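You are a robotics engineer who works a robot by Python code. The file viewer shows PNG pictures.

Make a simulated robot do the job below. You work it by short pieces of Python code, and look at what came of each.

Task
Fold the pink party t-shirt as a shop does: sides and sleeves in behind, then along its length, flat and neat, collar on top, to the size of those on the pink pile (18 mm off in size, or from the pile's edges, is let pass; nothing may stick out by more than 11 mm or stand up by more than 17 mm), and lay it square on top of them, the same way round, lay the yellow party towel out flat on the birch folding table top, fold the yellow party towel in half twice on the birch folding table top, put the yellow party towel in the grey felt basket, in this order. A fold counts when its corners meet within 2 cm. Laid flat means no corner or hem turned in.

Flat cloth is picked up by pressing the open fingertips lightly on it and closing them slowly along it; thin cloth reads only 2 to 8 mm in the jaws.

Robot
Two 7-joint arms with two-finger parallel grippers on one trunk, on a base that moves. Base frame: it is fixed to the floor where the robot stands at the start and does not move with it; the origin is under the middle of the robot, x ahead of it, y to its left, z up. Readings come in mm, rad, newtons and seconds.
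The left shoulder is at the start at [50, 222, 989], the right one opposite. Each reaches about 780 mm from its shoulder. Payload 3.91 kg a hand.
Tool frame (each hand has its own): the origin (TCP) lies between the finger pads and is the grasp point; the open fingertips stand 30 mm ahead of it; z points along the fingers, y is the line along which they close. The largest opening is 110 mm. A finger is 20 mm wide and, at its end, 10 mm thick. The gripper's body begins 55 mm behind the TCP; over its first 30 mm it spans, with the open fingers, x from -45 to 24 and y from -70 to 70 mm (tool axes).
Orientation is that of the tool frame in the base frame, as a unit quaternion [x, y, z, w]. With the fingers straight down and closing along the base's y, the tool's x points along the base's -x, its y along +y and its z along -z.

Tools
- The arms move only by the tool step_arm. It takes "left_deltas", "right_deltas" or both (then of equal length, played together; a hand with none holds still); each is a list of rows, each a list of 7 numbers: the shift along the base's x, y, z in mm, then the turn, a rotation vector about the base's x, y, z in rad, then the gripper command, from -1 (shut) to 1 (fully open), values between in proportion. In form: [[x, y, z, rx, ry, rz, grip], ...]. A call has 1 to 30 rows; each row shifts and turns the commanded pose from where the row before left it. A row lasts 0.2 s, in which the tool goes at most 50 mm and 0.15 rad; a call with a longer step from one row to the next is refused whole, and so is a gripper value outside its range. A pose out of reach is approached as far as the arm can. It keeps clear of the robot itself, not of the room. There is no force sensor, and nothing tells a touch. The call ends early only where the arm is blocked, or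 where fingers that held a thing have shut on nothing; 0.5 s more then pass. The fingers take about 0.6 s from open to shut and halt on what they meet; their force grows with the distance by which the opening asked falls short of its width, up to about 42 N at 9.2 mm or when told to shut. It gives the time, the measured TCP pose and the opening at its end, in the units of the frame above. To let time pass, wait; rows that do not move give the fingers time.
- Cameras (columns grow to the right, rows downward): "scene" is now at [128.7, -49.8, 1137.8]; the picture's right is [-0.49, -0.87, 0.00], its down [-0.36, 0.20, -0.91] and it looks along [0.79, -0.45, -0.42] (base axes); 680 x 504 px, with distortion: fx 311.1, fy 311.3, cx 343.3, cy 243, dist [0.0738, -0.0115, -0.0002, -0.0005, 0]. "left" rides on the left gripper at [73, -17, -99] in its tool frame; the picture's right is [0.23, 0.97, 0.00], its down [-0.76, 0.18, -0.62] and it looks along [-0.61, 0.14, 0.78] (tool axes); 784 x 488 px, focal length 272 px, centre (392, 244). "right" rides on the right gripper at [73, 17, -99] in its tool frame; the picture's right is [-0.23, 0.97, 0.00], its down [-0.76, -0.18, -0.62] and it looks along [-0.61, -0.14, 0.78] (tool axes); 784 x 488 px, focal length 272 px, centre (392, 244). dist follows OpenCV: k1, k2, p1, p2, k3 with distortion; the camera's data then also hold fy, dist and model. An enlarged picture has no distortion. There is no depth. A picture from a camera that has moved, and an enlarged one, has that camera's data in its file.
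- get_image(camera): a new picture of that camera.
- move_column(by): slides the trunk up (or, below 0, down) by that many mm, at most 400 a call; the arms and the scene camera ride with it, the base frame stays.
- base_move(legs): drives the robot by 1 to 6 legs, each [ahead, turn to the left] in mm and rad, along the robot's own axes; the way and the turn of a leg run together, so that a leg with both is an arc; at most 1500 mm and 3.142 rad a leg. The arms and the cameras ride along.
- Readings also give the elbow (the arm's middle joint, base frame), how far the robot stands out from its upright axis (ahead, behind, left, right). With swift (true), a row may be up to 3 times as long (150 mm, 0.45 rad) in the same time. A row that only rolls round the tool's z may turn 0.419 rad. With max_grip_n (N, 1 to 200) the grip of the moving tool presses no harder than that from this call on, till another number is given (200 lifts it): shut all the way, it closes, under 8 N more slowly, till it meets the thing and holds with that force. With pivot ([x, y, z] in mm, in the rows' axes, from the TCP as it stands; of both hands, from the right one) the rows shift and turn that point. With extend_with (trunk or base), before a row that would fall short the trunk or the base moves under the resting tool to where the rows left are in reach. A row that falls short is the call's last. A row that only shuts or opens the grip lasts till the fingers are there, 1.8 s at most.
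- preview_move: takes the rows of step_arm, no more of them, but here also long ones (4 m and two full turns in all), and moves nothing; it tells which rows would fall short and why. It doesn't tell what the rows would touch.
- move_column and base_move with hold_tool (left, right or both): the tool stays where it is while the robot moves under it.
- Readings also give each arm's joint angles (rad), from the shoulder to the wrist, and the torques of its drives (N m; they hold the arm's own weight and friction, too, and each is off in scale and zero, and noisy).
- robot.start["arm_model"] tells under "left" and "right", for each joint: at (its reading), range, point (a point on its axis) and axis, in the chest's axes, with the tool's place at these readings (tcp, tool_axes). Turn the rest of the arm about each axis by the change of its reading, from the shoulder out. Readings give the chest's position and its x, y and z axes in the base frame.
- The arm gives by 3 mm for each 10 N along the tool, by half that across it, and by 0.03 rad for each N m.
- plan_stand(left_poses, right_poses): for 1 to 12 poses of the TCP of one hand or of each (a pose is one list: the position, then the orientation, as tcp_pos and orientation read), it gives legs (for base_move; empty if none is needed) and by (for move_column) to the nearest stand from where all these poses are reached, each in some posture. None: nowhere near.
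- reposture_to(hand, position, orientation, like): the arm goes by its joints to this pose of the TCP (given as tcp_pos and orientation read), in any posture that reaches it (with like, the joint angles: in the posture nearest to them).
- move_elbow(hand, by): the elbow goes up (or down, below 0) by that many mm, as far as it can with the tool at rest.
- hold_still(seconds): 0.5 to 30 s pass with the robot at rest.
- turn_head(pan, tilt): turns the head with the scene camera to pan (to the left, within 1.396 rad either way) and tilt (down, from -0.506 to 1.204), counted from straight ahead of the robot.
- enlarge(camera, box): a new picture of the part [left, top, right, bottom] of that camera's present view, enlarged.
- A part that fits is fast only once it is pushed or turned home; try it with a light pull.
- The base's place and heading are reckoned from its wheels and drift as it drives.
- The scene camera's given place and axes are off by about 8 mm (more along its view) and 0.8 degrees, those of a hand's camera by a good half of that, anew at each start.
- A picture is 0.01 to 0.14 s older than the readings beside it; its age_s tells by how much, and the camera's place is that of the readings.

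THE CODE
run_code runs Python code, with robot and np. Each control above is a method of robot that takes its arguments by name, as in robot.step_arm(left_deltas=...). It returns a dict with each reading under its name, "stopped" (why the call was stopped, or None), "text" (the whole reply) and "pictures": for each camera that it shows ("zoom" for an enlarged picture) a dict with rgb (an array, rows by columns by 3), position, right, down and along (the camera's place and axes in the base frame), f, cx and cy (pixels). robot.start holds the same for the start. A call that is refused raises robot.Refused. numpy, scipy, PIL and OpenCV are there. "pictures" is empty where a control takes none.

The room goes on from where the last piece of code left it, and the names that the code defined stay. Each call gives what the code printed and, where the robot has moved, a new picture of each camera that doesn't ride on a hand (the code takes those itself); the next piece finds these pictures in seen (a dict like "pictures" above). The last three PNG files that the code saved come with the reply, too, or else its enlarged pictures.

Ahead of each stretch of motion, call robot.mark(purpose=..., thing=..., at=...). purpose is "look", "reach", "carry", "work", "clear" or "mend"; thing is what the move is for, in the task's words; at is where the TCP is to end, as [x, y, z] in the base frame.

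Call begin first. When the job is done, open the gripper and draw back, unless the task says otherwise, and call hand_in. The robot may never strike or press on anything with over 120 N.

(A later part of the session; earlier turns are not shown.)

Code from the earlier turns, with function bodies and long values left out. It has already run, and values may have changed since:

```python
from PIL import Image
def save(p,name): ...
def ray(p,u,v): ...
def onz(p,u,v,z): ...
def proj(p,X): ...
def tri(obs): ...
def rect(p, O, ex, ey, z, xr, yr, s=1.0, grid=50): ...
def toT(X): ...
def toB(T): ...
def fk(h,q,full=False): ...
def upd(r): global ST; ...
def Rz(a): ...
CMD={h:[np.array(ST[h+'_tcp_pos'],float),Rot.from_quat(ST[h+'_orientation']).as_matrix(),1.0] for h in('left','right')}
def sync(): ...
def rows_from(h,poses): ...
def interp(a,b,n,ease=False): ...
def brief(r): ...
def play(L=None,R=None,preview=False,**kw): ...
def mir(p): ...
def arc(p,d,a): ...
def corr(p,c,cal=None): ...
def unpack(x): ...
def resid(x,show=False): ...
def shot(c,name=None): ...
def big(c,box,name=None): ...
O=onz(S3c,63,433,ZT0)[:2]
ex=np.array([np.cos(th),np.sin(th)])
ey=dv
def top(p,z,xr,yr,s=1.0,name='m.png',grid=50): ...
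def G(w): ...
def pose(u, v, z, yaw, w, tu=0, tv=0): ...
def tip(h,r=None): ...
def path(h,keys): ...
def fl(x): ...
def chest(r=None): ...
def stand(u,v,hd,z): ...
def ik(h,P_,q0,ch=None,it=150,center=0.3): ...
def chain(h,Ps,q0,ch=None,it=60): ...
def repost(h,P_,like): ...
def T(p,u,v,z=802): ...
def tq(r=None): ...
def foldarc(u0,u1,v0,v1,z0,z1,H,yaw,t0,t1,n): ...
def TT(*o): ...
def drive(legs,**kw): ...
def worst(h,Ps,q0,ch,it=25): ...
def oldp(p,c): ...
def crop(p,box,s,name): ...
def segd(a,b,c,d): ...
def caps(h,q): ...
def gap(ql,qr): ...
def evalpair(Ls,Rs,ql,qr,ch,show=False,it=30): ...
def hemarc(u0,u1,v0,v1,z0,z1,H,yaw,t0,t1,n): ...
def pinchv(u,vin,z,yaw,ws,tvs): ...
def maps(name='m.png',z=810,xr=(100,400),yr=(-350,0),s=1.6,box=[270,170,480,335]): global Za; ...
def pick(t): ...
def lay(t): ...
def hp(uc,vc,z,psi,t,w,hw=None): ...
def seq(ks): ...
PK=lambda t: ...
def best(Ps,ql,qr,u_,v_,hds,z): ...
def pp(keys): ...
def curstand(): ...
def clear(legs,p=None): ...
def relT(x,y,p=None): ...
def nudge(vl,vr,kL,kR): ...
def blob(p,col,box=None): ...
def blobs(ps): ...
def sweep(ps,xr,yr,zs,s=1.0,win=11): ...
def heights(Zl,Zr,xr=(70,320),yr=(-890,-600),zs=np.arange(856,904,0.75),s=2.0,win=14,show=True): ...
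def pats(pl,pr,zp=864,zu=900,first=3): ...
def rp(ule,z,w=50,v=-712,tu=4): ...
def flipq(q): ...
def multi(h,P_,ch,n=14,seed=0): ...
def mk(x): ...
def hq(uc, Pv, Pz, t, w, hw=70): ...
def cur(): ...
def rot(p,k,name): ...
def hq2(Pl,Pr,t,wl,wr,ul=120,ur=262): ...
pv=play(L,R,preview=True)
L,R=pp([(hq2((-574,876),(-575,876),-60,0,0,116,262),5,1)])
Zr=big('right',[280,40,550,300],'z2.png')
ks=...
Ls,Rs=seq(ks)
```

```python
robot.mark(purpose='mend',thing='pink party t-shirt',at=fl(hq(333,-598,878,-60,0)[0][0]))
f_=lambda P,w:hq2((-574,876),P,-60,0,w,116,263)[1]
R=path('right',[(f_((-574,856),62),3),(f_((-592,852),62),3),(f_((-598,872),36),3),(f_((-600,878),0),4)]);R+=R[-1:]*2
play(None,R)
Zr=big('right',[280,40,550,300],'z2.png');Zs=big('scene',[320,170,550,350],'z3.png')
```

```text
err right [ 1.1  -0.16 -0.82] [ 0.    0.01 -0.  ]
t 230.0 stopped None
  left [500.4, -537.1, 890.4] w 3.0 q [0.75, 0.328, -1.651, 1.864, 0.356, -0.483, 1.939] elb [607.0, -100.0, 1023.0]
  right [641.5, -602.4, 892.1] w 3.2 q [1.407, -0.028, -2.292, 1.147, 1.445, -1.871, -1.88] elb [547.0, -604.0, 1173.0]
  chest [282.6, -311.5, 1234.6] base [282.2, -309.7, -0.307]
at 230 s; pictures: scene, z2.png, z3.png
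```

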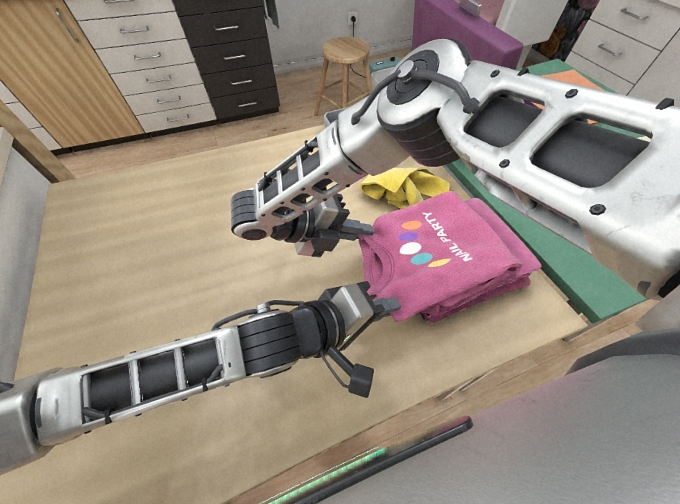

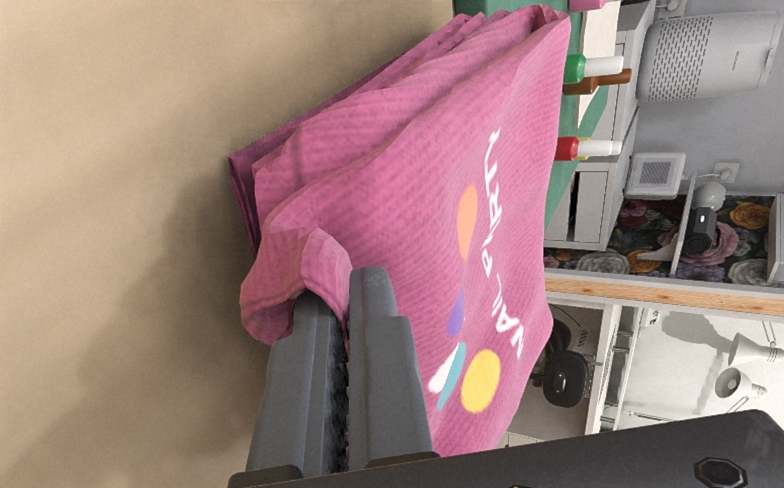

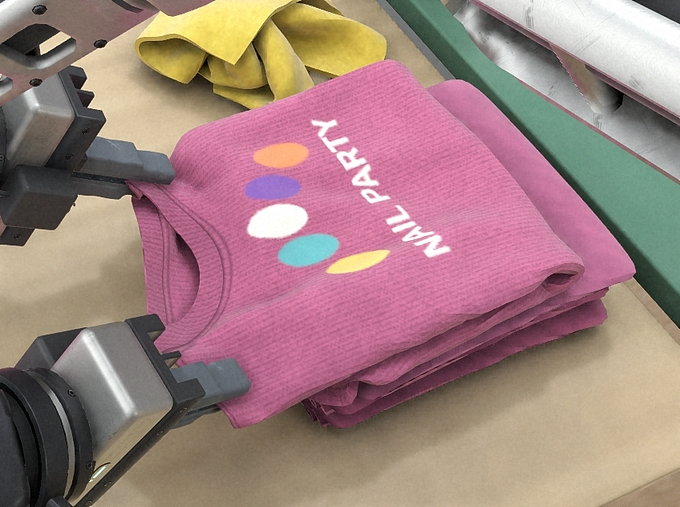

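```python
HW=73
ks=[((190,-595,915,0,-52,0),2),((190,-622,995,-5,-35,0),3),((192,-622,1090,-15,-10,0),4),((198,-600,1200,-28,15,0),5),((210,-570,1295,-42,36,0),4),((245,-515,1335,-58,53,0),4),((330,-420,1330,-80,66,0),5),((390,-380,1310,-90,70,0),3)]
L,R=pp([(hp(*k),n) for k,n in ks]);print(len(L))
print(evalpair(L,R,*cur(),chest(),True))
pv=play(L,R,preview=True)
```

```text
30
0 [ 0.5   0.24 -1.33  1.91  0.54 -0.78  1.51] 0.0 [  50. -120.  979.] | [ 1.48  0.04 -2.24  1.27  1.46 -1.86 -1.86] 0.0 [ 181. -620. 1195.] gap 78
1 [ 0.54  0.17 -1.31  1.92  0.53 -0.95  1.56] 0.0 [  63. -143.  983.] | [ 1.56  0.08 -2.22  1.36  1.51 -1.83 -1.85] 0.0 [ 182. -633. 1218.] gap 77
2 [ 0.65  0.08 -1.3   1.93  0.6  -1.14  1.6 ] 0.0 [  88. -170. 1000.] | [ 1.66  0.19 -2.18  1.49  1.56 -1.79 -1.86] 0.0 [ 178. -665. 1248.] gap 77
3 [ 0.83  0.01 -1.34  1.91  0.72 -1.26  1.69] 0.0 [ 126. -194. 1037.] | [ 1.74  0.3  -2.15  1.58  1.61 -1.76 -1.88] 0.0 [ 169. -697. 1273.] gap 77
4 [ 1.07 -0.06 -1.4   1.85  0.9  -1.3   1.79] 0.0 [ 163. -217. 1095.] | [ 1.82  0.41 -2.11  1.64  1.65 -1.74 -1.93] 0.0 [ 154. -727. 1293.] gap 77
5 [ 1.31 -0.11 -1.46  1.8   1.12 -1.3   1.82] 0.0 [ 186. -232. 1160.] | [ 1.87  0.51 -2.06  1.68  1.7  -1.72 -1.95] 0.0 [ 139. -752. 1305.] gap 76
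6 [ 1.53 -0.16 -1.51  1.73  1.35 -1.28  1.79] 0.0 [ 191. -247. 1223.] | [ 1.92  0.6  -2.01  1.7   1.76 -1.7  -1.98] 0.0 [ 122. -775. 1314.] gap 76
7 [ 1.71 -0.22 -1.54  1.64  1.56 -1.3   1.72] 0.0 [ 184. -262. 1275.] | [ 1.96  0.68 -1.96  1.71  1.82 -1.7  -2.  ] 0.0 [ 105. -794. 1319.] gap 76
8 [ 1.86 -0.27 -1.55  1.54  1.74 -1.35  1.61] 0.0 [ 169. -278. 1314.] | [ 1.99  0.76 -1.91  1.71  1.88 -1.69 -2.03] 0.0 [  88. -812. 1322.] gap 77
9 [ 1.96 -0.3  -1.56  1.48  1.84 -1.41  1.52] 0.0 [ 156. -286. 1340.] | [ 2.02  0.81 -1.87  1.71  1.93 -1.69 -2.02] 0.0 [  76. -823. 1324.] gap 76
10 [ 2.05 -0.33 -1.56  1.41  1.93 -1.49  1.43] 0.0 [ 142. -293. 1362.] | [ 2.04  0.86 -1.82  1.71  1.97 -1.68 -2.  ] 0.0 [  64. -833. 1325.] gap 76
11 [ 2.14 -0.36 -1.56  1.34  2.   -1.56  1.33] 0.0 [ 127. -301. 1381.] | [ 2.06  0.91 -1.77  1.71  2.01 -1.68 -1.98] 0.0 [  53. -842. 1324.] gap 76
12 [ 2.23 -0.39 -1.57  1.27  2.06 -1.64  1.23] 0.0 [ 110. -309. 1398.] | [ 2.07  0.95 -1.71  1.7   2.05 -1.67 -1.96] 0.0 [  43. -849. 1322.] gap 76
13 [ 2.31 -0.4  -1.59  1.2   2.11 -1.72  1.13] 9.8 [  95. -310. 1414.] | [ 2.07  0.99 -1.65  1.69  2.09 -1.67 -1.93] 0.0 [  34. -855. 1320.] gap 73
14 [ 2.39 -0.4  -1.6   1.17  2.13 -1.78  1.02] 12.2 [  80. -310. 1429.] | [ 2.07  1.03 -1.57  1.7   2.1  -1.64 -1.87] 0.0 [  26. -861. 1316.] gap 73
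15 [ 2.47 -0.4  -1.62  1.15  2.14 -1.83  0.91] 12.9 [  64. -309. 1442.] | [ 2.06  1.06 -1.49  1.71  2.11 -1.61 -1.8 ] 0.0 [  19. -866. 1313.] gap 74
16 [ 2.54 -0.4  -1.64  1.13  2.13 -1.87  0.8 ] 12.0 [  49. -308. 1454.] | [ 2.05  1.08 -1.41  1.73  2.11 -1.58 -1.73] 0.0 [  13. -871. 1309.] gap 76
17 [ 2.61 -0.4  -1.66  1.13  2.11 -1.91  0.68] 9.1 [  35. -308. 1463.] | [ 2.03  1.1  -1.33  1.74  2.1  -1.54 -1.66] 0.0 [   8. -874. 1306.] gap 77
18 [ 2.64 -0.36 -1.67  1.23  2.06 -1.88  0.62] 0.0 [  32. -296. 1471.] | [ 2.    1.11 -1.27  1.8   2.05 -1.47 -1.56] 0.0 [   7. -875. 1302.] gap 76
19 [ 2.66 -0.29 -1.68  1.33  1.99 -1.85  0.57] 0.0 [  32. -278. 1480.] | [ 1.98  1.12 -1.22  1.85  1.99 -1.4  -1.46] 0.0 [   7. -876. 1299.] gap 75
20 [ 2.67 -0.23 -1.68  1.43  1.92 -1.82  0.51] 0.0 [  32. -259. 1488.] | [ 1.96  1.12 -1.18  1.91  1.91 -1.34 -1.34] 0.0 [   7. -876. 1297.] gap 76
21 [ 2.68 -0.16 -1.69  1.53  1.84 -1.8   0.46] 0.0 [  34. -239. 1493.] | [ 1.95  1.12 -1.16  1.96  1.82 -1.27 -1.22] 0.0 [   9. -876. 1296.] gap 77
22 [ 2.64 -0.05 -1.7   1.66  1.73 -1.75  0.43] 0.0 [  47. -208. 1493.] | [ 1.96  1.07 -1.19  2.01  1.69 -1.23 -1.07] 0.0 [  19. -870. 1301.] gap 75
23 [ 2.6   0.06 -1.71  1.78  1.61 -1.7   0.39] 0.0 [  61. -176. 1488.] | [ 1.97  1.02 -1.22  2.05  1.54 -1.2  -0.9 ] 0.0 [  32. -861. 1307.] gap 74
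24 [ 2.55  0.17 -1.72  1.88  1.48 -1.65  0.34] 0.0 [  74. -143. 1478.] | [ 1.97  0.95 -1.26  2.08  1.39 -1.2  -0.74] 0.0 [  47. -849. 1315.] gap 74
25 [ 2.48  0.29 -1.72  1.97  1.34 -1.61  0.27] 0.0 [  87. -108. 1463.] | [ 1.98  0.87 -1.3   2.09  1.23 -1.23 -0.57] 0.0 [  64. -834. 1322.] gap 75
26 [ 2.4   0.42 -1.71  2.04  1.2  -1.57  0.18] 0.0 [  99.  -73. 1440.] | [ 1.99  0.78 -1.34  2.09  1.09 -1.27 -0.42] 0.0 [  81. -815. 1330.] gap 77
27 [ 2.3   0.51 -1.68  2.06  1.07 -1.51  0.09] 0.0 [ 112.  -47. 1412.] | [ 1.98  0.7  -1.39  2.06  0.98 -1.31 -0.33] 0.0 [  97. -797. 1333.] gap 76
28 [ 2.19  0.6  -1.64  2.06  0.95 -1.45 -0.02] 0.0 [ 120.  -24. 1382.] | [ 1.98  0.62 -1.44  2.01  0.89 -1.34 -0.25] 0.0 [ 111. -777. 1337.] gap 76
29 [ 2.07  0.69 -1.59  2.05  0.86 -1.36 -0.13] 0.0 [ 124.   -4. 1351.] | [ 1.98  0.53 -1.49  1.95  0.82 -1.37 -0.17] 0.0 [ 124. -755. 1341.] gap 77
err 16 margin 0.00 L2@13 gap 73
left hand would fall short: row 13, 14, 15, 16, 17, 18 (row 13: the arm would meet the robot's body; short by 4.0 mm and 0.017 rad; another posture of the arm reaches the last pose; with extend_with the robot looks for a place from which the rows are in reach)
at 230 s; pictures: scene
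```

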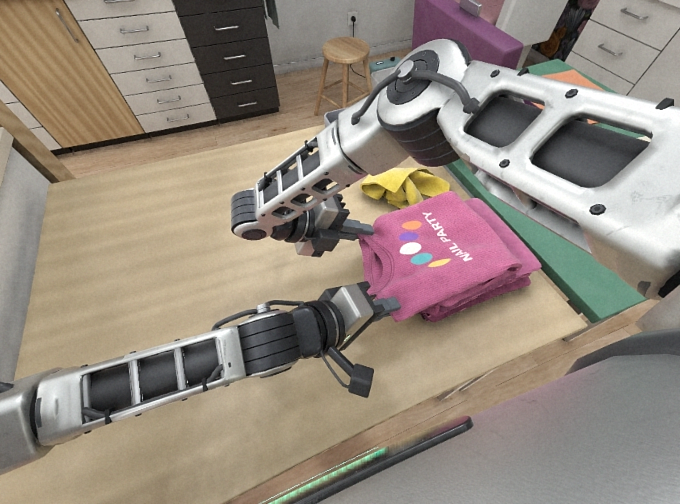

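```python
ks=[((190,-592,915,0,-52,0),2),((190,-612,995,-7,-35,0),3),((196,-600,1090,-22,-14,0),4),((215,-560,1200,-42,8,0),5),((245,-520,1285,-60,32,0),5),((295,-465,1320,-75,52,0),4),((400,-385,1305,-90,68,0),6,1)]
L,R=pp([(hp(*k[0]),*k[1:]) for k in ks]);print(len(L))
print(evalpair(L,R,*cur(),chest()))
pv=play(L,R,preview=True)
if 'every row' in pv['text']:
    robot.mark(purpose='mend',thing='pink party t-shirt',at=fl(L[-1][0]))
    play(L,R);tq()
    Lp=shot('left','l.png');Rp=shot('right','r.png')
```

```text
29
err 0 margin 0.14 R6@0 gap 75
left hand would fall short: row 17, 18, 19, 20, 21, 22, 23 (row 17: the arm would meet the robot's body; short by 9.0 mm and 0.052 rad; another posture of the arm reaches the last pose; with extend_with the robot looks for a place from which the rows are in reach)
at 230 s; pictures: scene
```

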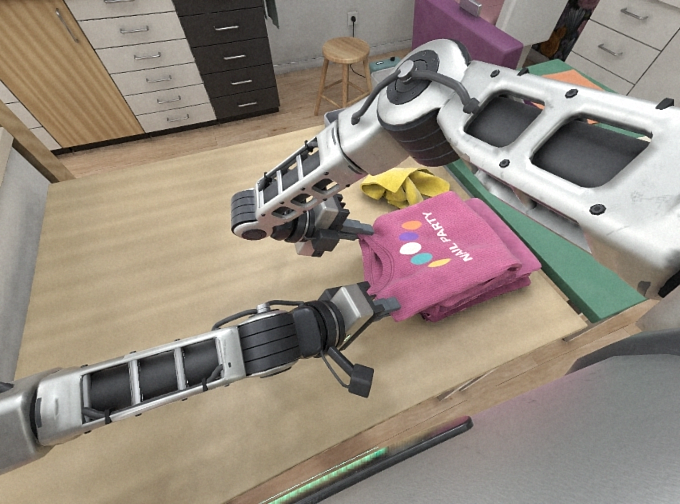

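```python
for du in(50,80,110):
    ks=[((190,-592,915,0,-52,0),2),((190,-612,995,-7,-35,0),3),((200,-598,1090,-22,-14,0),4),((222+du*.4,-550,1200,-44,8,0),5),((250+du,-495,1280,-64,32,0),5),((300+du,-440,1310,-80,52,0),4),((430,-380,1305,-90,66,0),5,1)]
    L,R=pp([(hp(*k[0]),*k[1:]) for k in ks]);print(len(L))
    pv=play(L,R,preview=True)
    if 'every row' in pv['text']:
        robot.mark(purpose='mend',thing='pink party t-shirt',at=fl(L[-1][0]))
        play(L,R);tq()
        Lp=shot('left','l.png');Rp=shot('right','r.png');break
```

```text
28
every row is in reach
 err left [ 0.99  0.43 -0.34] [ 0. -0. -0.]
 err right [ 1.06 -0.21 -0.64] [ 0. -0. -0.]
t 236.1 stopped None
  left [844.0, -376.7, 1316.8] w 3.0 q [2.147, 0.634, -1.728, 1.864, 0.967, -1.197, -0.192] elb [649.0, -26.0, 1369.0]
  right [804.2, -524.3, 1316.5] w 3.2 q [2.175, 0.466, -1.775, 1.761, 0.995, -1.119, -0.148] elb [446.0, -718.0, 1387.0]
  chest [282.6, -311.7, 1234.7] base [282.2, -309.7, -0.307]
  tips [ 430.85 -306.36 1304.7 ] [ 431.11 -452.96 1304.43] 
  tq [12.17, -0.34, 6.48, -2.85, -0.77, 0.1, -0.02] [11.71, 0.02, 5.55, -2.86, -0.78, -0.01, 0.17]
at 236 s; pictures: scene, l.png, r.png
```

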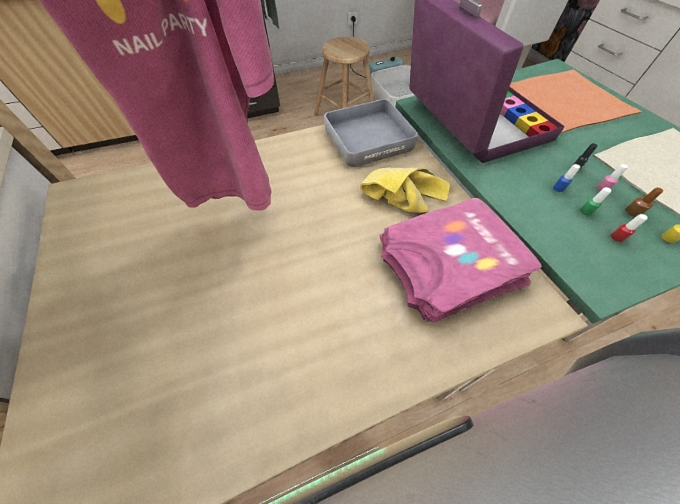

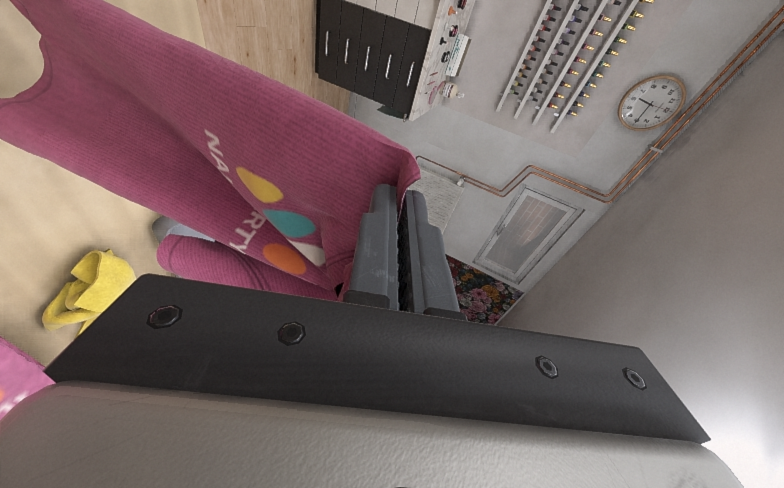

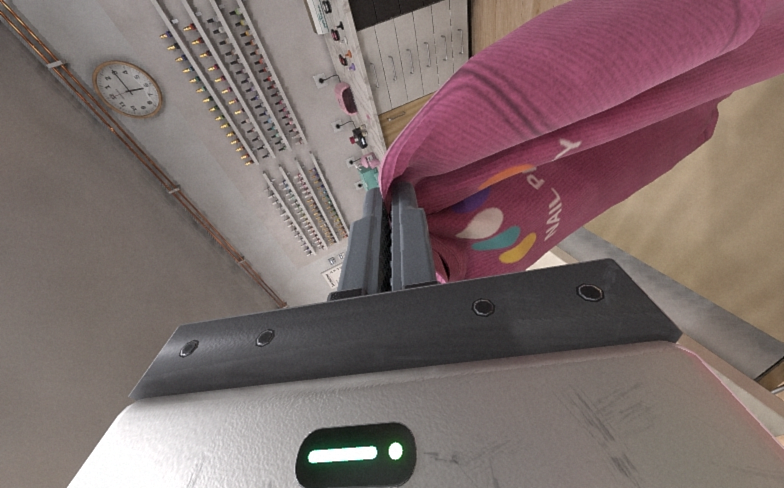

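```python
robot.mark(purpose='look',thing='pink party t-shirt',at=fl(CMD['left'][0]))
r=upd(robot.turn_head(pan=0.0,tilt=0.6))
S=shot('scene');Zs=big('scene',[160,0,560,400],'z1.png')
```

```text
at 238 s; pictures: scene, z1.png
```

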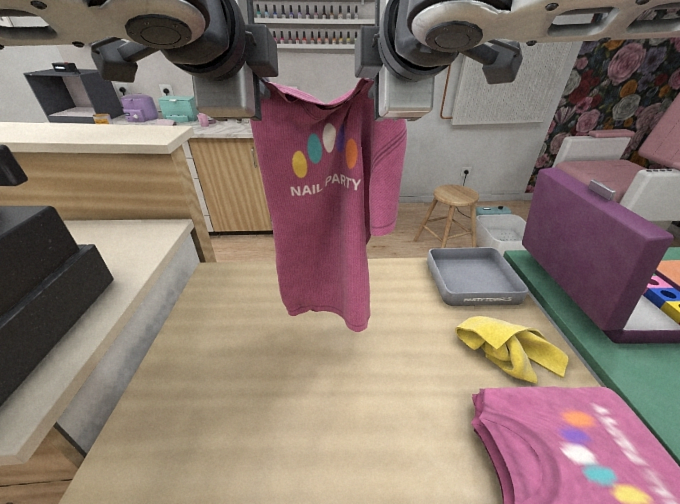

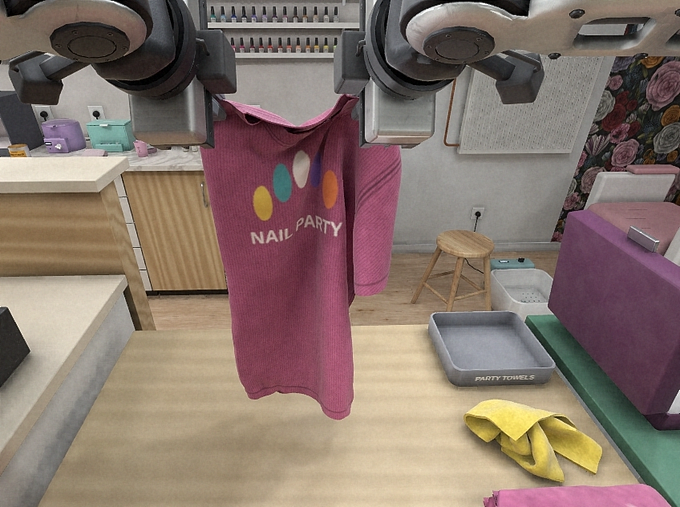

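```python
ks=[((432,-345,1290,-90,60,0,82),4,1),((415,-338,1235,-90,52,0,82),3),((370,-335,1170,-90,43,0,82),3),((320,-335,1120,-90,35,0,82),4)]
L,R=pp([(hp(*k[0]),*k[1:]) for k in ks]);print(len(L))
print(evalpair(L,R,*cur(),chest()))
pv=play(L,R,preview=True)
if 'every row' in pv['text']:
    robot.mark(purpose='mend',thing='pink party t-shirt',at=fl(L[-1][0]))
    play(L,R);tq()
    Lp=shot('left','l.png');Rp=shot('right','r.png')
```

```text
14
err 0 margin 0.32 L4@13 gap 81
every row is in reach
 err left [0.43 0.67 0.06] [ 0.01 -0.   -0.  ]
 err right [ 0.4  -0.7  -0.34] [-0.  0.  0.]
t 243.7 stopped None
  left [761.2, -298.2, 1144.5] w 3.0 q [1.993, 0.885, -1.805, 2.189, 1.258, -1.26, -0.187] elb [642.0, 36.0, 1315.0]
  right [716.6, -463.9, 1144.1] w 3.2 q [2.002, 0.396, -1.806, 1.96, 1.297, -1.229, 0.003] elb [480.0, -709.0, 1349.0]
  chest [282.6, -311.4, 1235.5] base [282.2, -309.7, -0.307]
  tips [ 320.27 -252.15 1120.08] [ 320.54 -417.58 1119.63] 
  tq [9.79, -0.46, 5.98, -2.36, -0.31, 0.04, -0.09] [11.11, 0.41, 5.07, -2.24, -0.41, -0.12, 0.05]
at 244 s; pictures: scene, l.png, r.png
```

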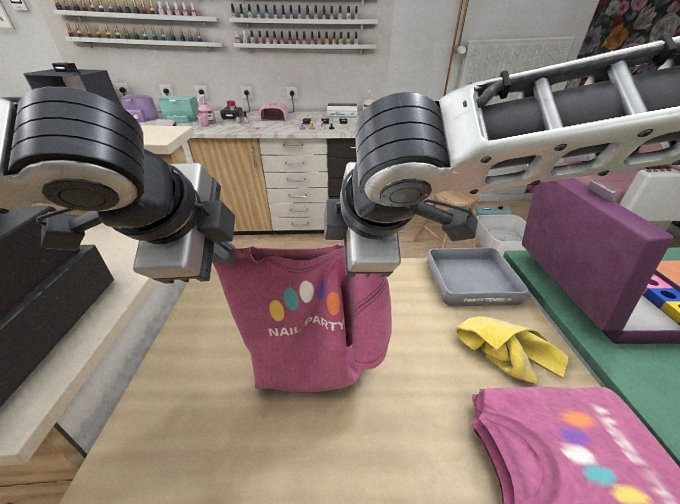

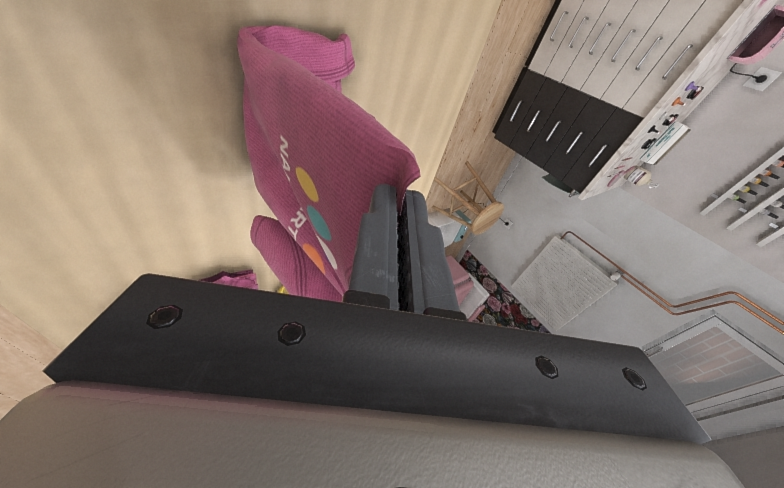

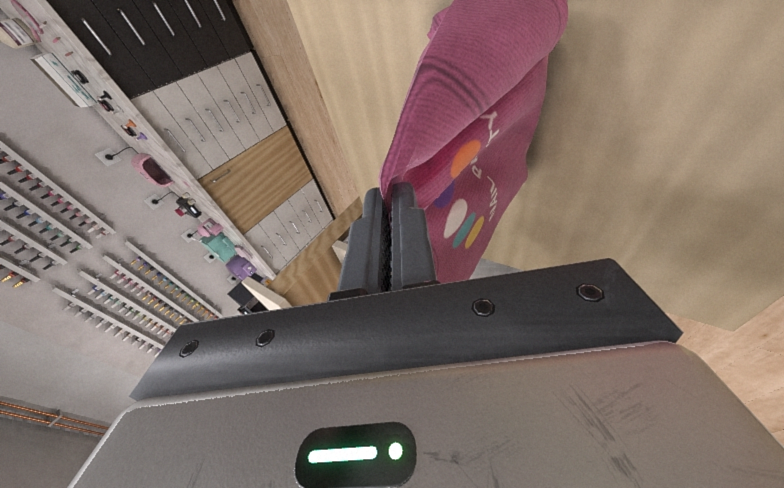

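```python
robot.mark(purpose='mend',thing='pink party t-shirt',at=fl(toB([-40,-255,840])))
r=drive([[-190,0.03]])
r=upd(robot.turn_head(pan=0.05,tilt=0.95))
print(tip('left'),tip('right'))
S=shot('scene');top(S,800.4,(-100,600),(-950,60),0.9,'m.png')
ks=[((85,-335,1060,-90,35,0,82),3),((25,-335,975,-90,36,0,82),3),((-18,-335,890,-90,38,0,82),3),((-38,-335,835,-90,42,0,82),3),((-44,-335,810,-90,45,0,82),3)]
L,R=pp([(hp(*k[0]),*k[1:]) for k in ks]);print(len(L))
print(evalpair(L,R,*cur(),chest()))
pv=play(L,R,preview=True)
```

```text
t 245.9 stopped None
  left [582.0, -229.8, 1145.1] w 3.0 q [1.993, 0.885, -1.805, 2.187, 1.26, -1.26, -0.19] elb [452.0, 101.0, 1315.0]
  right [542.8, -396.4, 1144.8] w 3.2 q [2.002, 0.396, -1.806, 1.958, 1.299, -1.227, 0.002] elb [314.0, -649.0, 1349.0]
  chest [103.7, -258.5, 1235.5] base [106.4, -257.1, -0.273]
  stand [-339.6  -380.86    0.  ] -0.46486367560885367
[ 129.34 -232.41 1120.35] [ 135.05 -397.36 1120.06]
15
err 7 margin 0.00 L4@5 gap 95
left hand would fall short: row 6 (row 6: joint 4 at its end (1 is at the shoulder); short by 12.0 mm and 0.0 rad; another posture of the arm reaches the last pose; with extend_with the robot looks for a place from which the rows are in reach)
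at 248 s; pictures: scene, m.png
```

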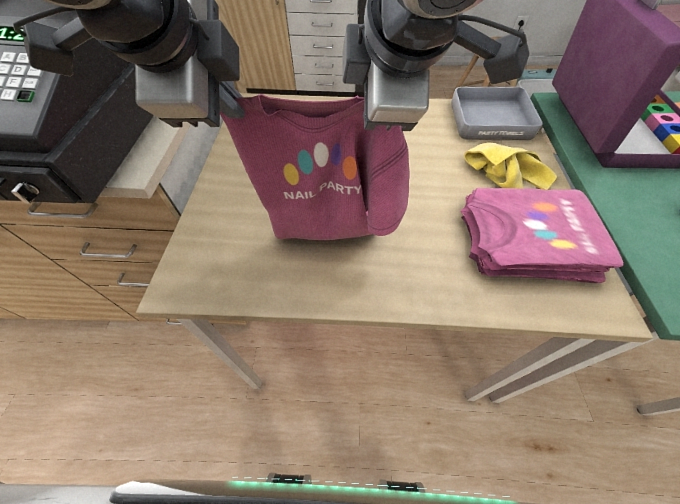

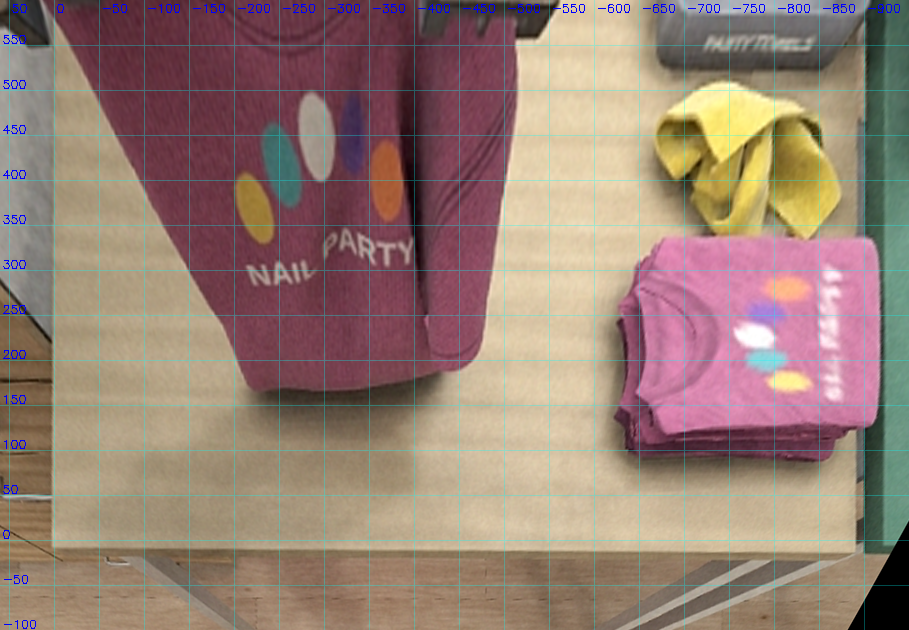

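```python
Lp=shot('left','l.png');Rp=shot('right','r.png')
Image.fromarray(np.hstack([rect(p,O,ex,ey,803,(50,600),(-600,-100),1.2,50) for p in(Lp,Rp)])).save('m.png')
```

```text
at 249 s; pictures: l.png, r.png, m.png
```

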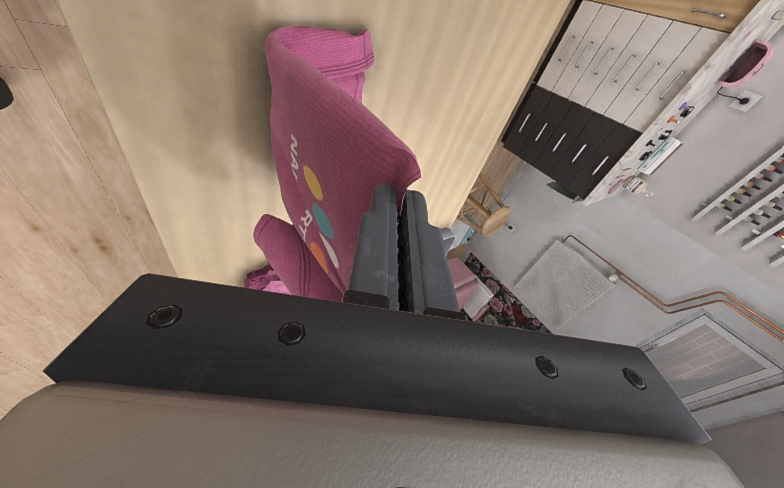

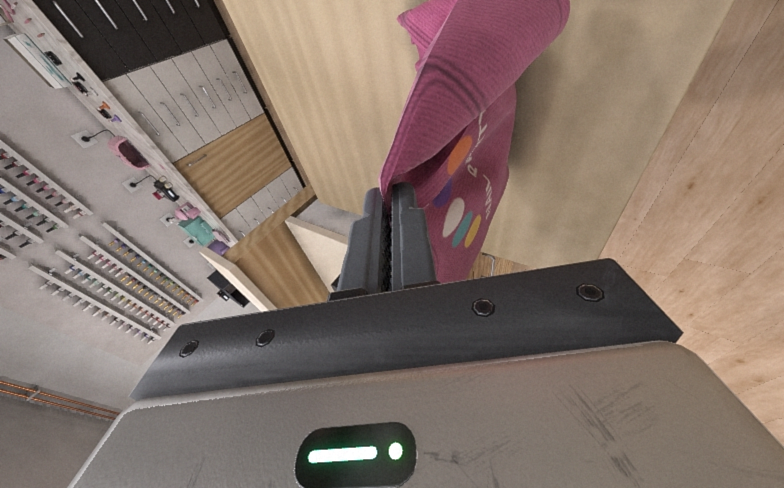

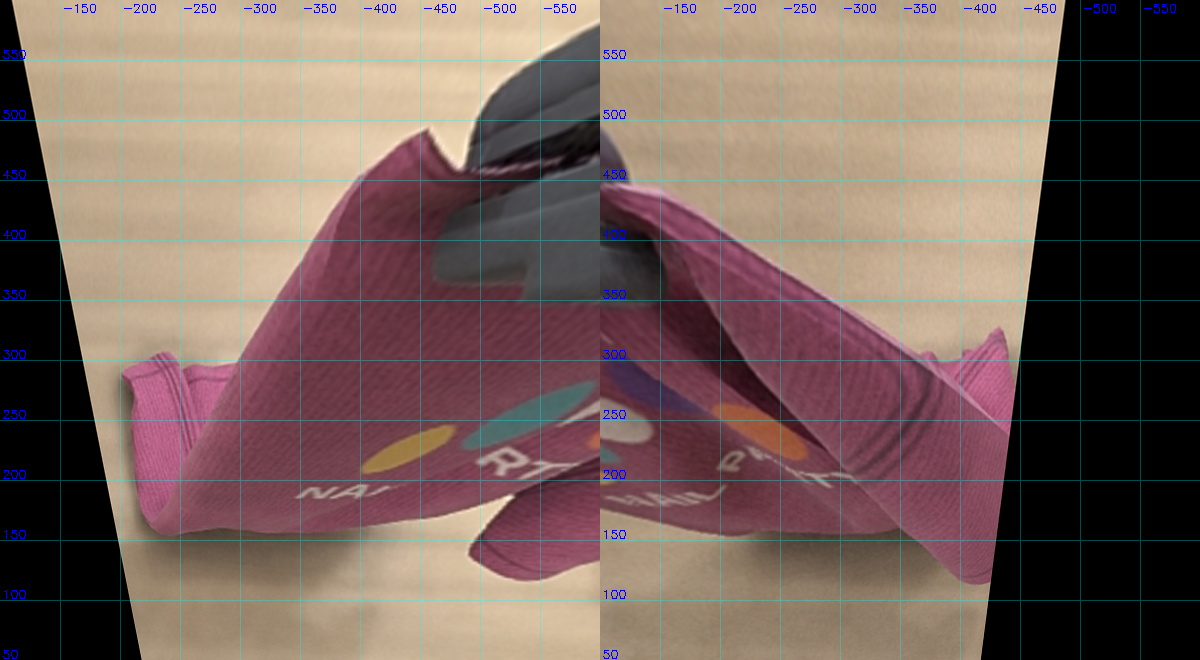

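```python
ks=[((225,-325,1230,-90,55,0,82),4),((310,-330,1305,-90,72,0,82),3),((398,-335,1308,-90,76,0,82),4,1),((398,-335,1300,-90,75,0,82),2),((380,-335,1235,-90,66,0,82),3),((332,-335,1170,-90,55,0,82),3),((282,-335,1120,-90,45,0,82),3)]
L,R=pp([(hp(*k[0]),*k[1:]) for k in ks]);print(len(L))
print(evalpair(L,R,*cur(),chest()))
pv=play(L,R,preview=True)
if 'every row' in pv['text']:
    robot.mark(purpose='mend',thing='pink party t-shirt',at=fl(L[-1][0]))
    play(L,R);tq()
    Lp=shot('left');Rp=shot('right')
    Image.fromarray(np.hstack([rect(p,O,ex,ey,803,(50,600),(-600,-100),1.2,50) for p in(Lp,Rp)])).save('m.png')
```

```text
22
err 0 margin 0.38 L4@0 gap 95
every row is in reach
 err left [ 1.25 -0.62  0.3 ] [ 0. -0. -0.]
 err right [0.02 0.01 0.3 ] [-0.  0.  0.]
t 254.1 stopped None
  left [721.5, -288.5, 1141.4] w 3.0 q [1.852, 0.637, -1.827, 1.655, 1.107, -0.997, -0.389] elb [489.0, 32.0, 1300.0]
  right [675.7, -452.2, 1141.4] w 3.0 q [1.888, 0.325, -1.878, 1.504, 1.143, -1.014, -0.239] elb [336.0, -634.0, 1319.0]
  chest [103.7, -258.4, 1235.2] base [102.5, -259.6, -0.275]
  tips [ 283.39 -253.24 1120.32] [ 281.93 -416.97 1120.22] 
  tq [13.37, -0.01, 7.03, -2.01, -0.37, 0.31, -0.04] [14.51, 0.27, 5.36, -1.88, -0.43, 0.03, 0.06]
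at 254 s; pictures: scene, m.png
```

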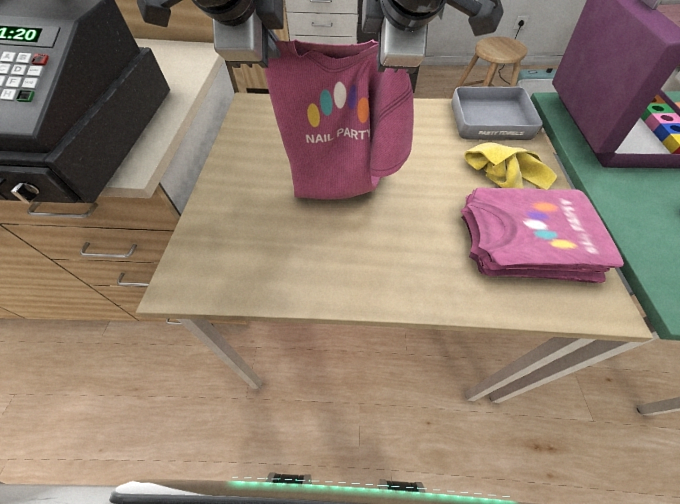

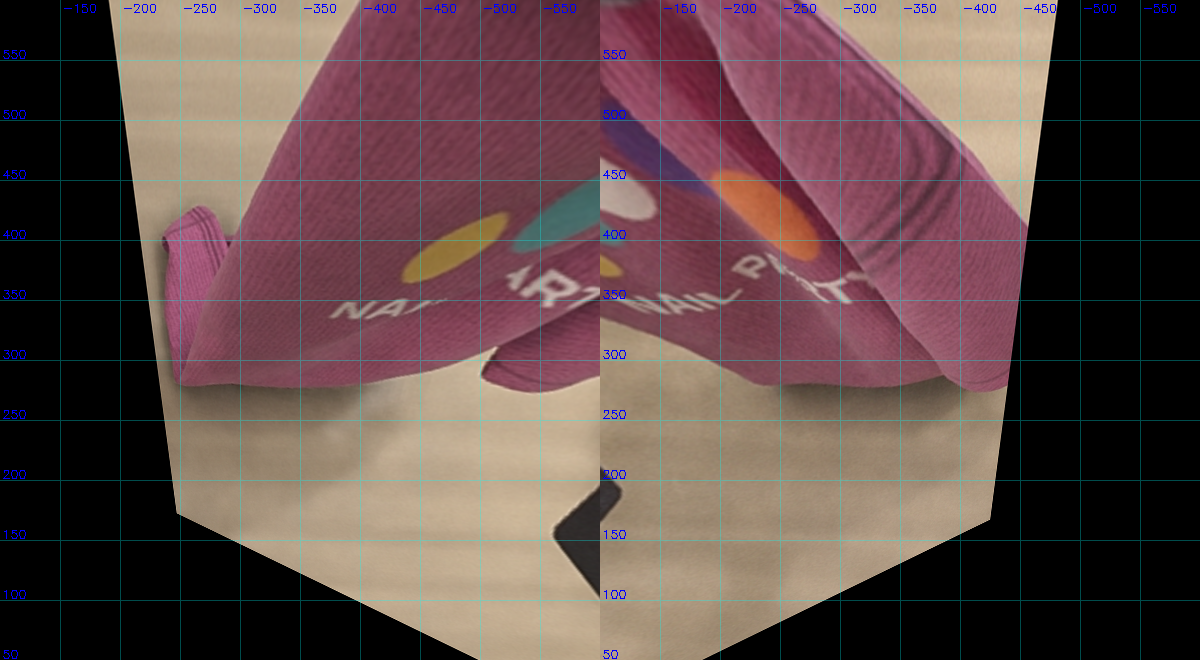

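```python
ks=[((350,-335,1190,-90,60,0,82),3),((415,-335,1262,-90,78,0,82),3),((462,-335,1285,-90,86,0,82),3),((462,-335,1275,-90,85,0,82),1),((445,-335,1228,-90,76,0,82),2),((402,-335,1172,-90,64,0,82),2),((352,-335,1120,-90,54,0,82),2),((255,-335,1020,-90,42,0,82),4)]
L,R=pp([(hp(*k[0]),*k[1:]) for k in ks]);print(len(L))
print(evalpair(L,R,*cur(),chest()))
pv=play(L,R,preview=True)
if 'every row' in pv['text']:
    robot.mark(purpose='mend',thing='pink party t-shirt',at=fl(L[-1][0]))
    play(L,R);tq()
    Lp=shot('left');Rp=shot('right')
    Image.fromarray(np.hstack([rect(p,O,ex,ey,803,(50,600),(-600,-100),1.2,50) for p in(Lp,Rp)])).save('m.png')
```

```text
20
err 0 margin 0.42 R2@8 gap 95
every row is in reach
 err left [ 1.01 -0.69 -0.07] [ 0. -0.  0.]
 err right [ 0.19 -0.76  0.33] [-0.    0.01  0.  ]
t 261.1 stopped None
  left [696.3, -281.8, 1042.1] w 3.0 q [1.696, 0.654, -1.909, 1.738, 0.897, -0.932, -0.202] elb [494.0, 35.0, 1259.0]
  right [650.9, -446.2, 1042.5] w 3.0 q [1.719, 0.335, -1.937, 1.588, 0.944, -0.984, -0.065] elb [344.0, -640.0, 1270.0]
  chest [103.7, -258.4, 1234.9] base [102.5, -259.6, -0.275]
  tips [ 256.21 -253.32 1019.96] [ 255.29 -417.73 1020.24] 
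  tq [13.64, 0.4, 6.76, -1.2, -0.34, 0.13, -0.06] [14.19, -0.06, 5.38, -1.52, -0.29, -0.01, 0.05]
at 261 s; pictures: scene, m.png
```

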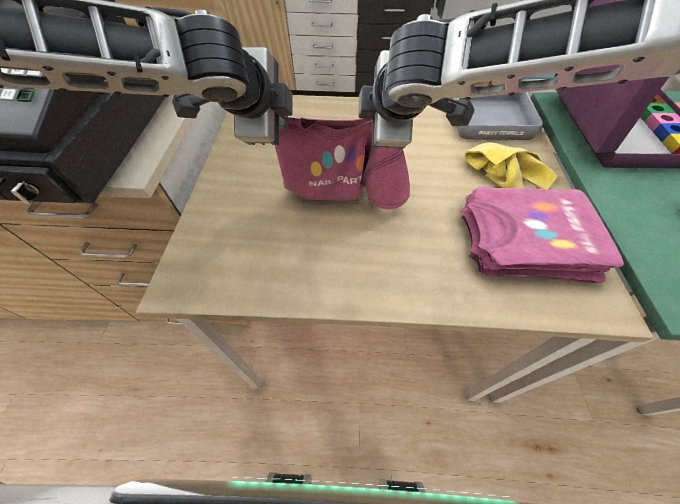

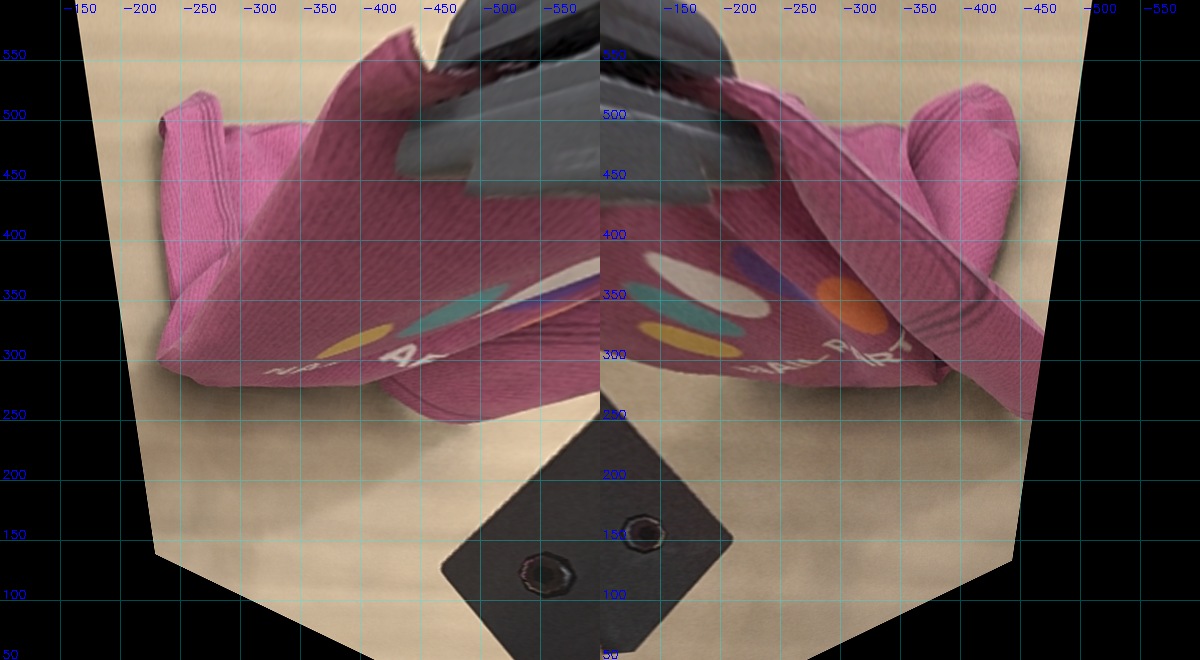

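```python
ks=[((150,-335,925,-90,38,0,82),4),((70,-335,850,-90,40,0,82),3),((25,-335,822,-90,46,0,82),2),((-32,-335,811,-90,52,0,82),4,1)]
L,R=pp([(hp(*k[0]),*k[1:]) for k in ks]);print(len(L))
print(evalpair(L,R,*cur(),chest()))
pv=play(L,R,preview=True)
if 'every row' in pv['text']:
    robot.mark(purpose='mend',thing='pink party t-shirt',at=fl(L[-1][0]))
    play(L,R);tq()
    Lp=shot('left','l.png');Rp=shot('right','r.png');S=shot('scene');top(S,803,(-100,550),(-700,-100),1.3,'m.png')
```

```text
13
err 0 margin 0.34 L4@10 gap 95
every row is in reach
 err left [ 1.23 -0.46  0.73] [0.01 0.   0.  ]
 err right [ 1.2  -0.02  0.13] [0.   0.01 0.  ]
t 267.9 stopped None
  left [416.1, -205.5, 830.1] w 3.0 q [0.846, 0.702, -2.196, 2.169, -0.482, -1.515, 0.51] elb [424.0, 69.0, 1069.0]
  right [371.5, -369.4, 829.5] w 3.2 q [0.918, 0.284, -2.224, 2.019, -0.229, -1.686, 0.585] elb [288.0, -612.0, 1050.0]
  chest [103.6, -258.4, 1235.6] base [102.5, -259.6, -0.275]
  tips [ -30.79 -252.99  811.59] [ -30.95 -416.63  811.  ] 
  tq [6.43, 3.09, 2.6, 3.8, -0.47, -0.41, -0.06] [7.11, -0.52, 2.96, 3.03, -0.33, -0.44, 0.09]
at 268 s; pictures: scene, l.png, r.png, m.png
```

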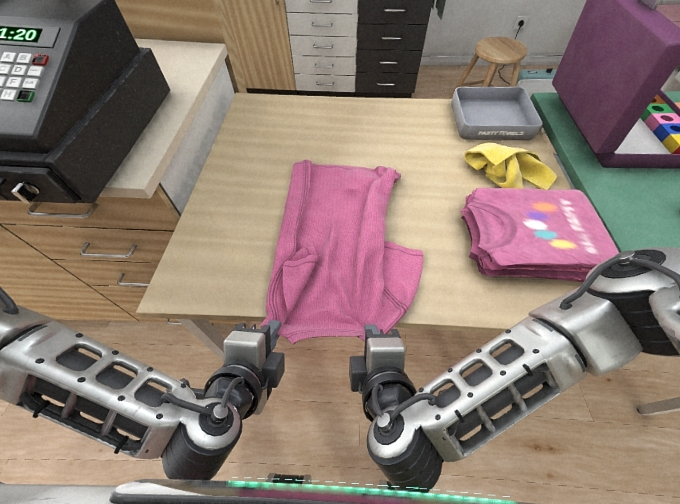

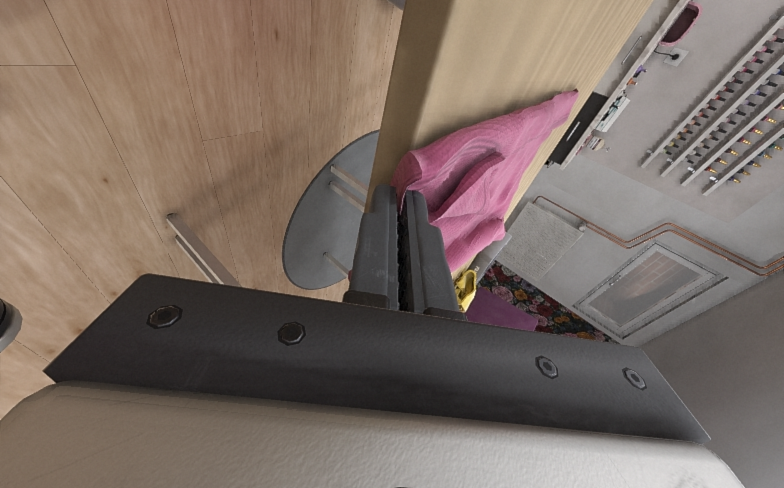

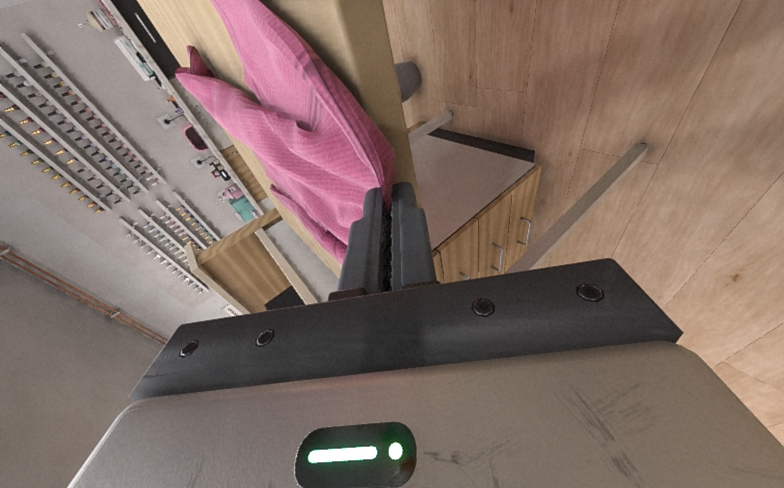

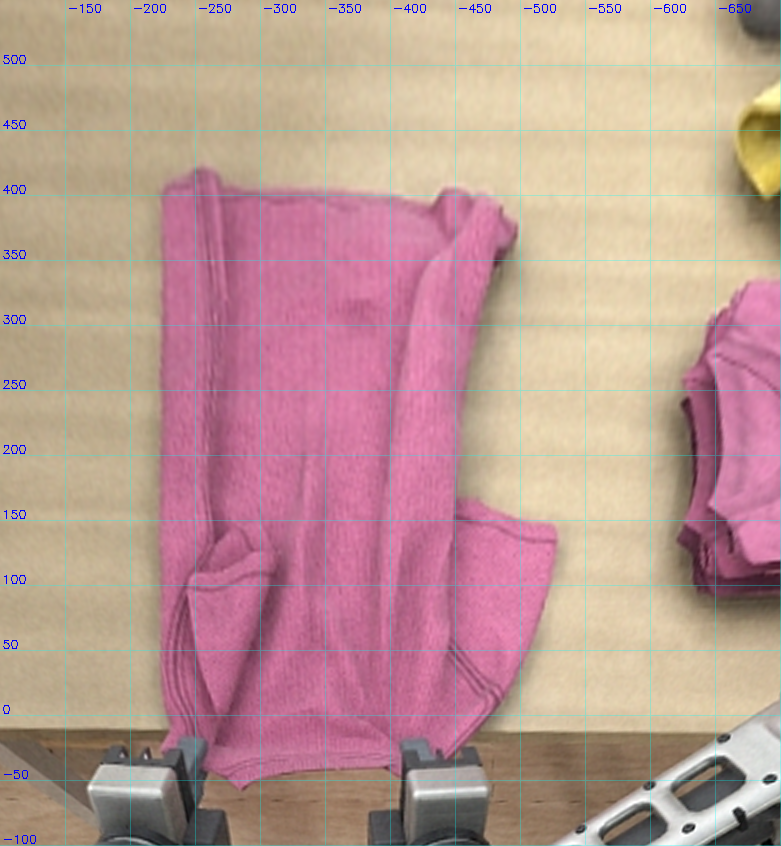

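```python
Z1=big('scene',[270,140,420,250],'z1.png');Z2=big('scene',[255,225,435,355],'z2.png');Z3=big('right',[160,0,420,270],'z3.png')
```

```text
at 268 s; pictures: z1.png, z2.png, z3.png
```

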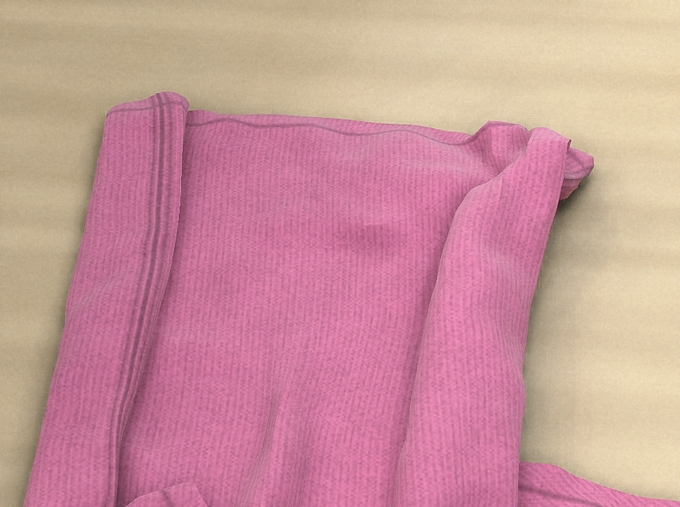

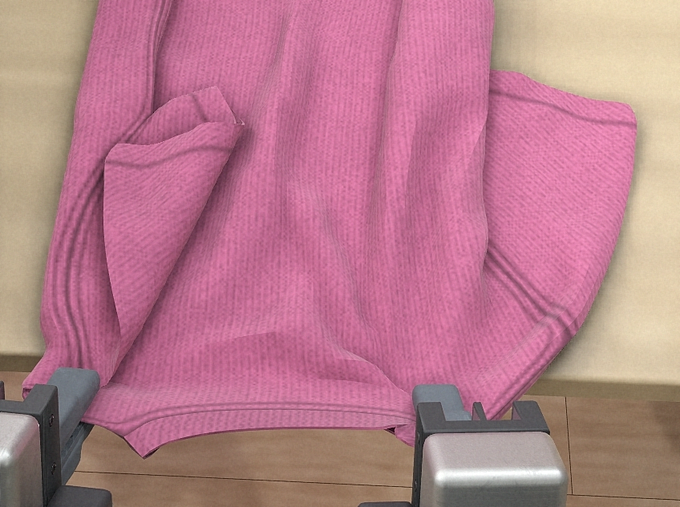

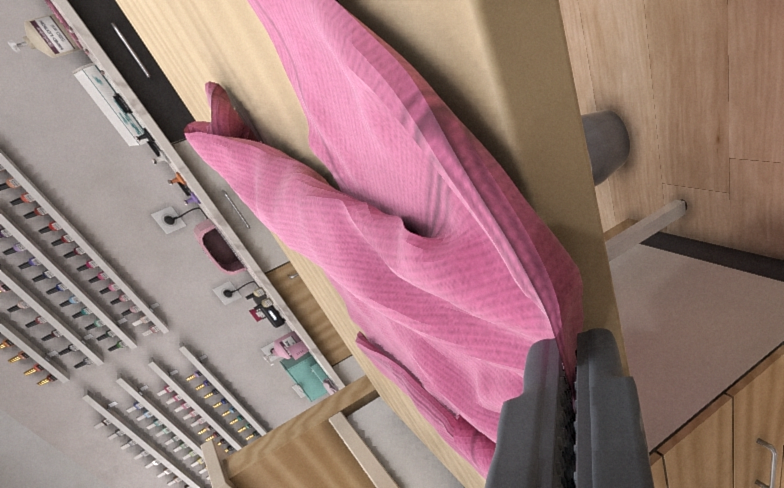

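```python
print('left hem corner',T(Z1,107,110,803),T(Lp,576,91,803),TT((Z1,107,110),(Lp,576,91)))
print('neck',[T(Z2,145,458,z) for z in(805,815,825)])
print('armpit',T(Z2,150,115,806),'right ridge top',TT((Z1,560,135),(Z3,187,133)),TT((Z1,592,163),(Z3,210,85)))
Z4=big('left',[380,70,600,290],'z1.png');Z5=big('scene',[285,150,355,200],'z2.png');Z6=big('scene',[345,150,415,200],'z3.png')
```

```text
left hem corner [ 404.15 -224.95  803.  ] [ 438.65 -231.1   803.  ] (array([ 398.4, -226.6,  807.8]), [0.3, 0.3])
neck [array([ -59.13, -286.87,  805.  ]), array([ -62.24, -288.58,  815.  ]), array([ -65.35, -290.29,  825.  ])]
armpit [ 125.89 -265.01  806.  ] right ridge top (array([ 351.4, -475.4,  840. ]), [0.6, 0.6]) (array([ 366. , -496.4,  807.8]), [1.0, 1.0])
at 268 s; pictures: z1.png, z2.png, z3.png
```

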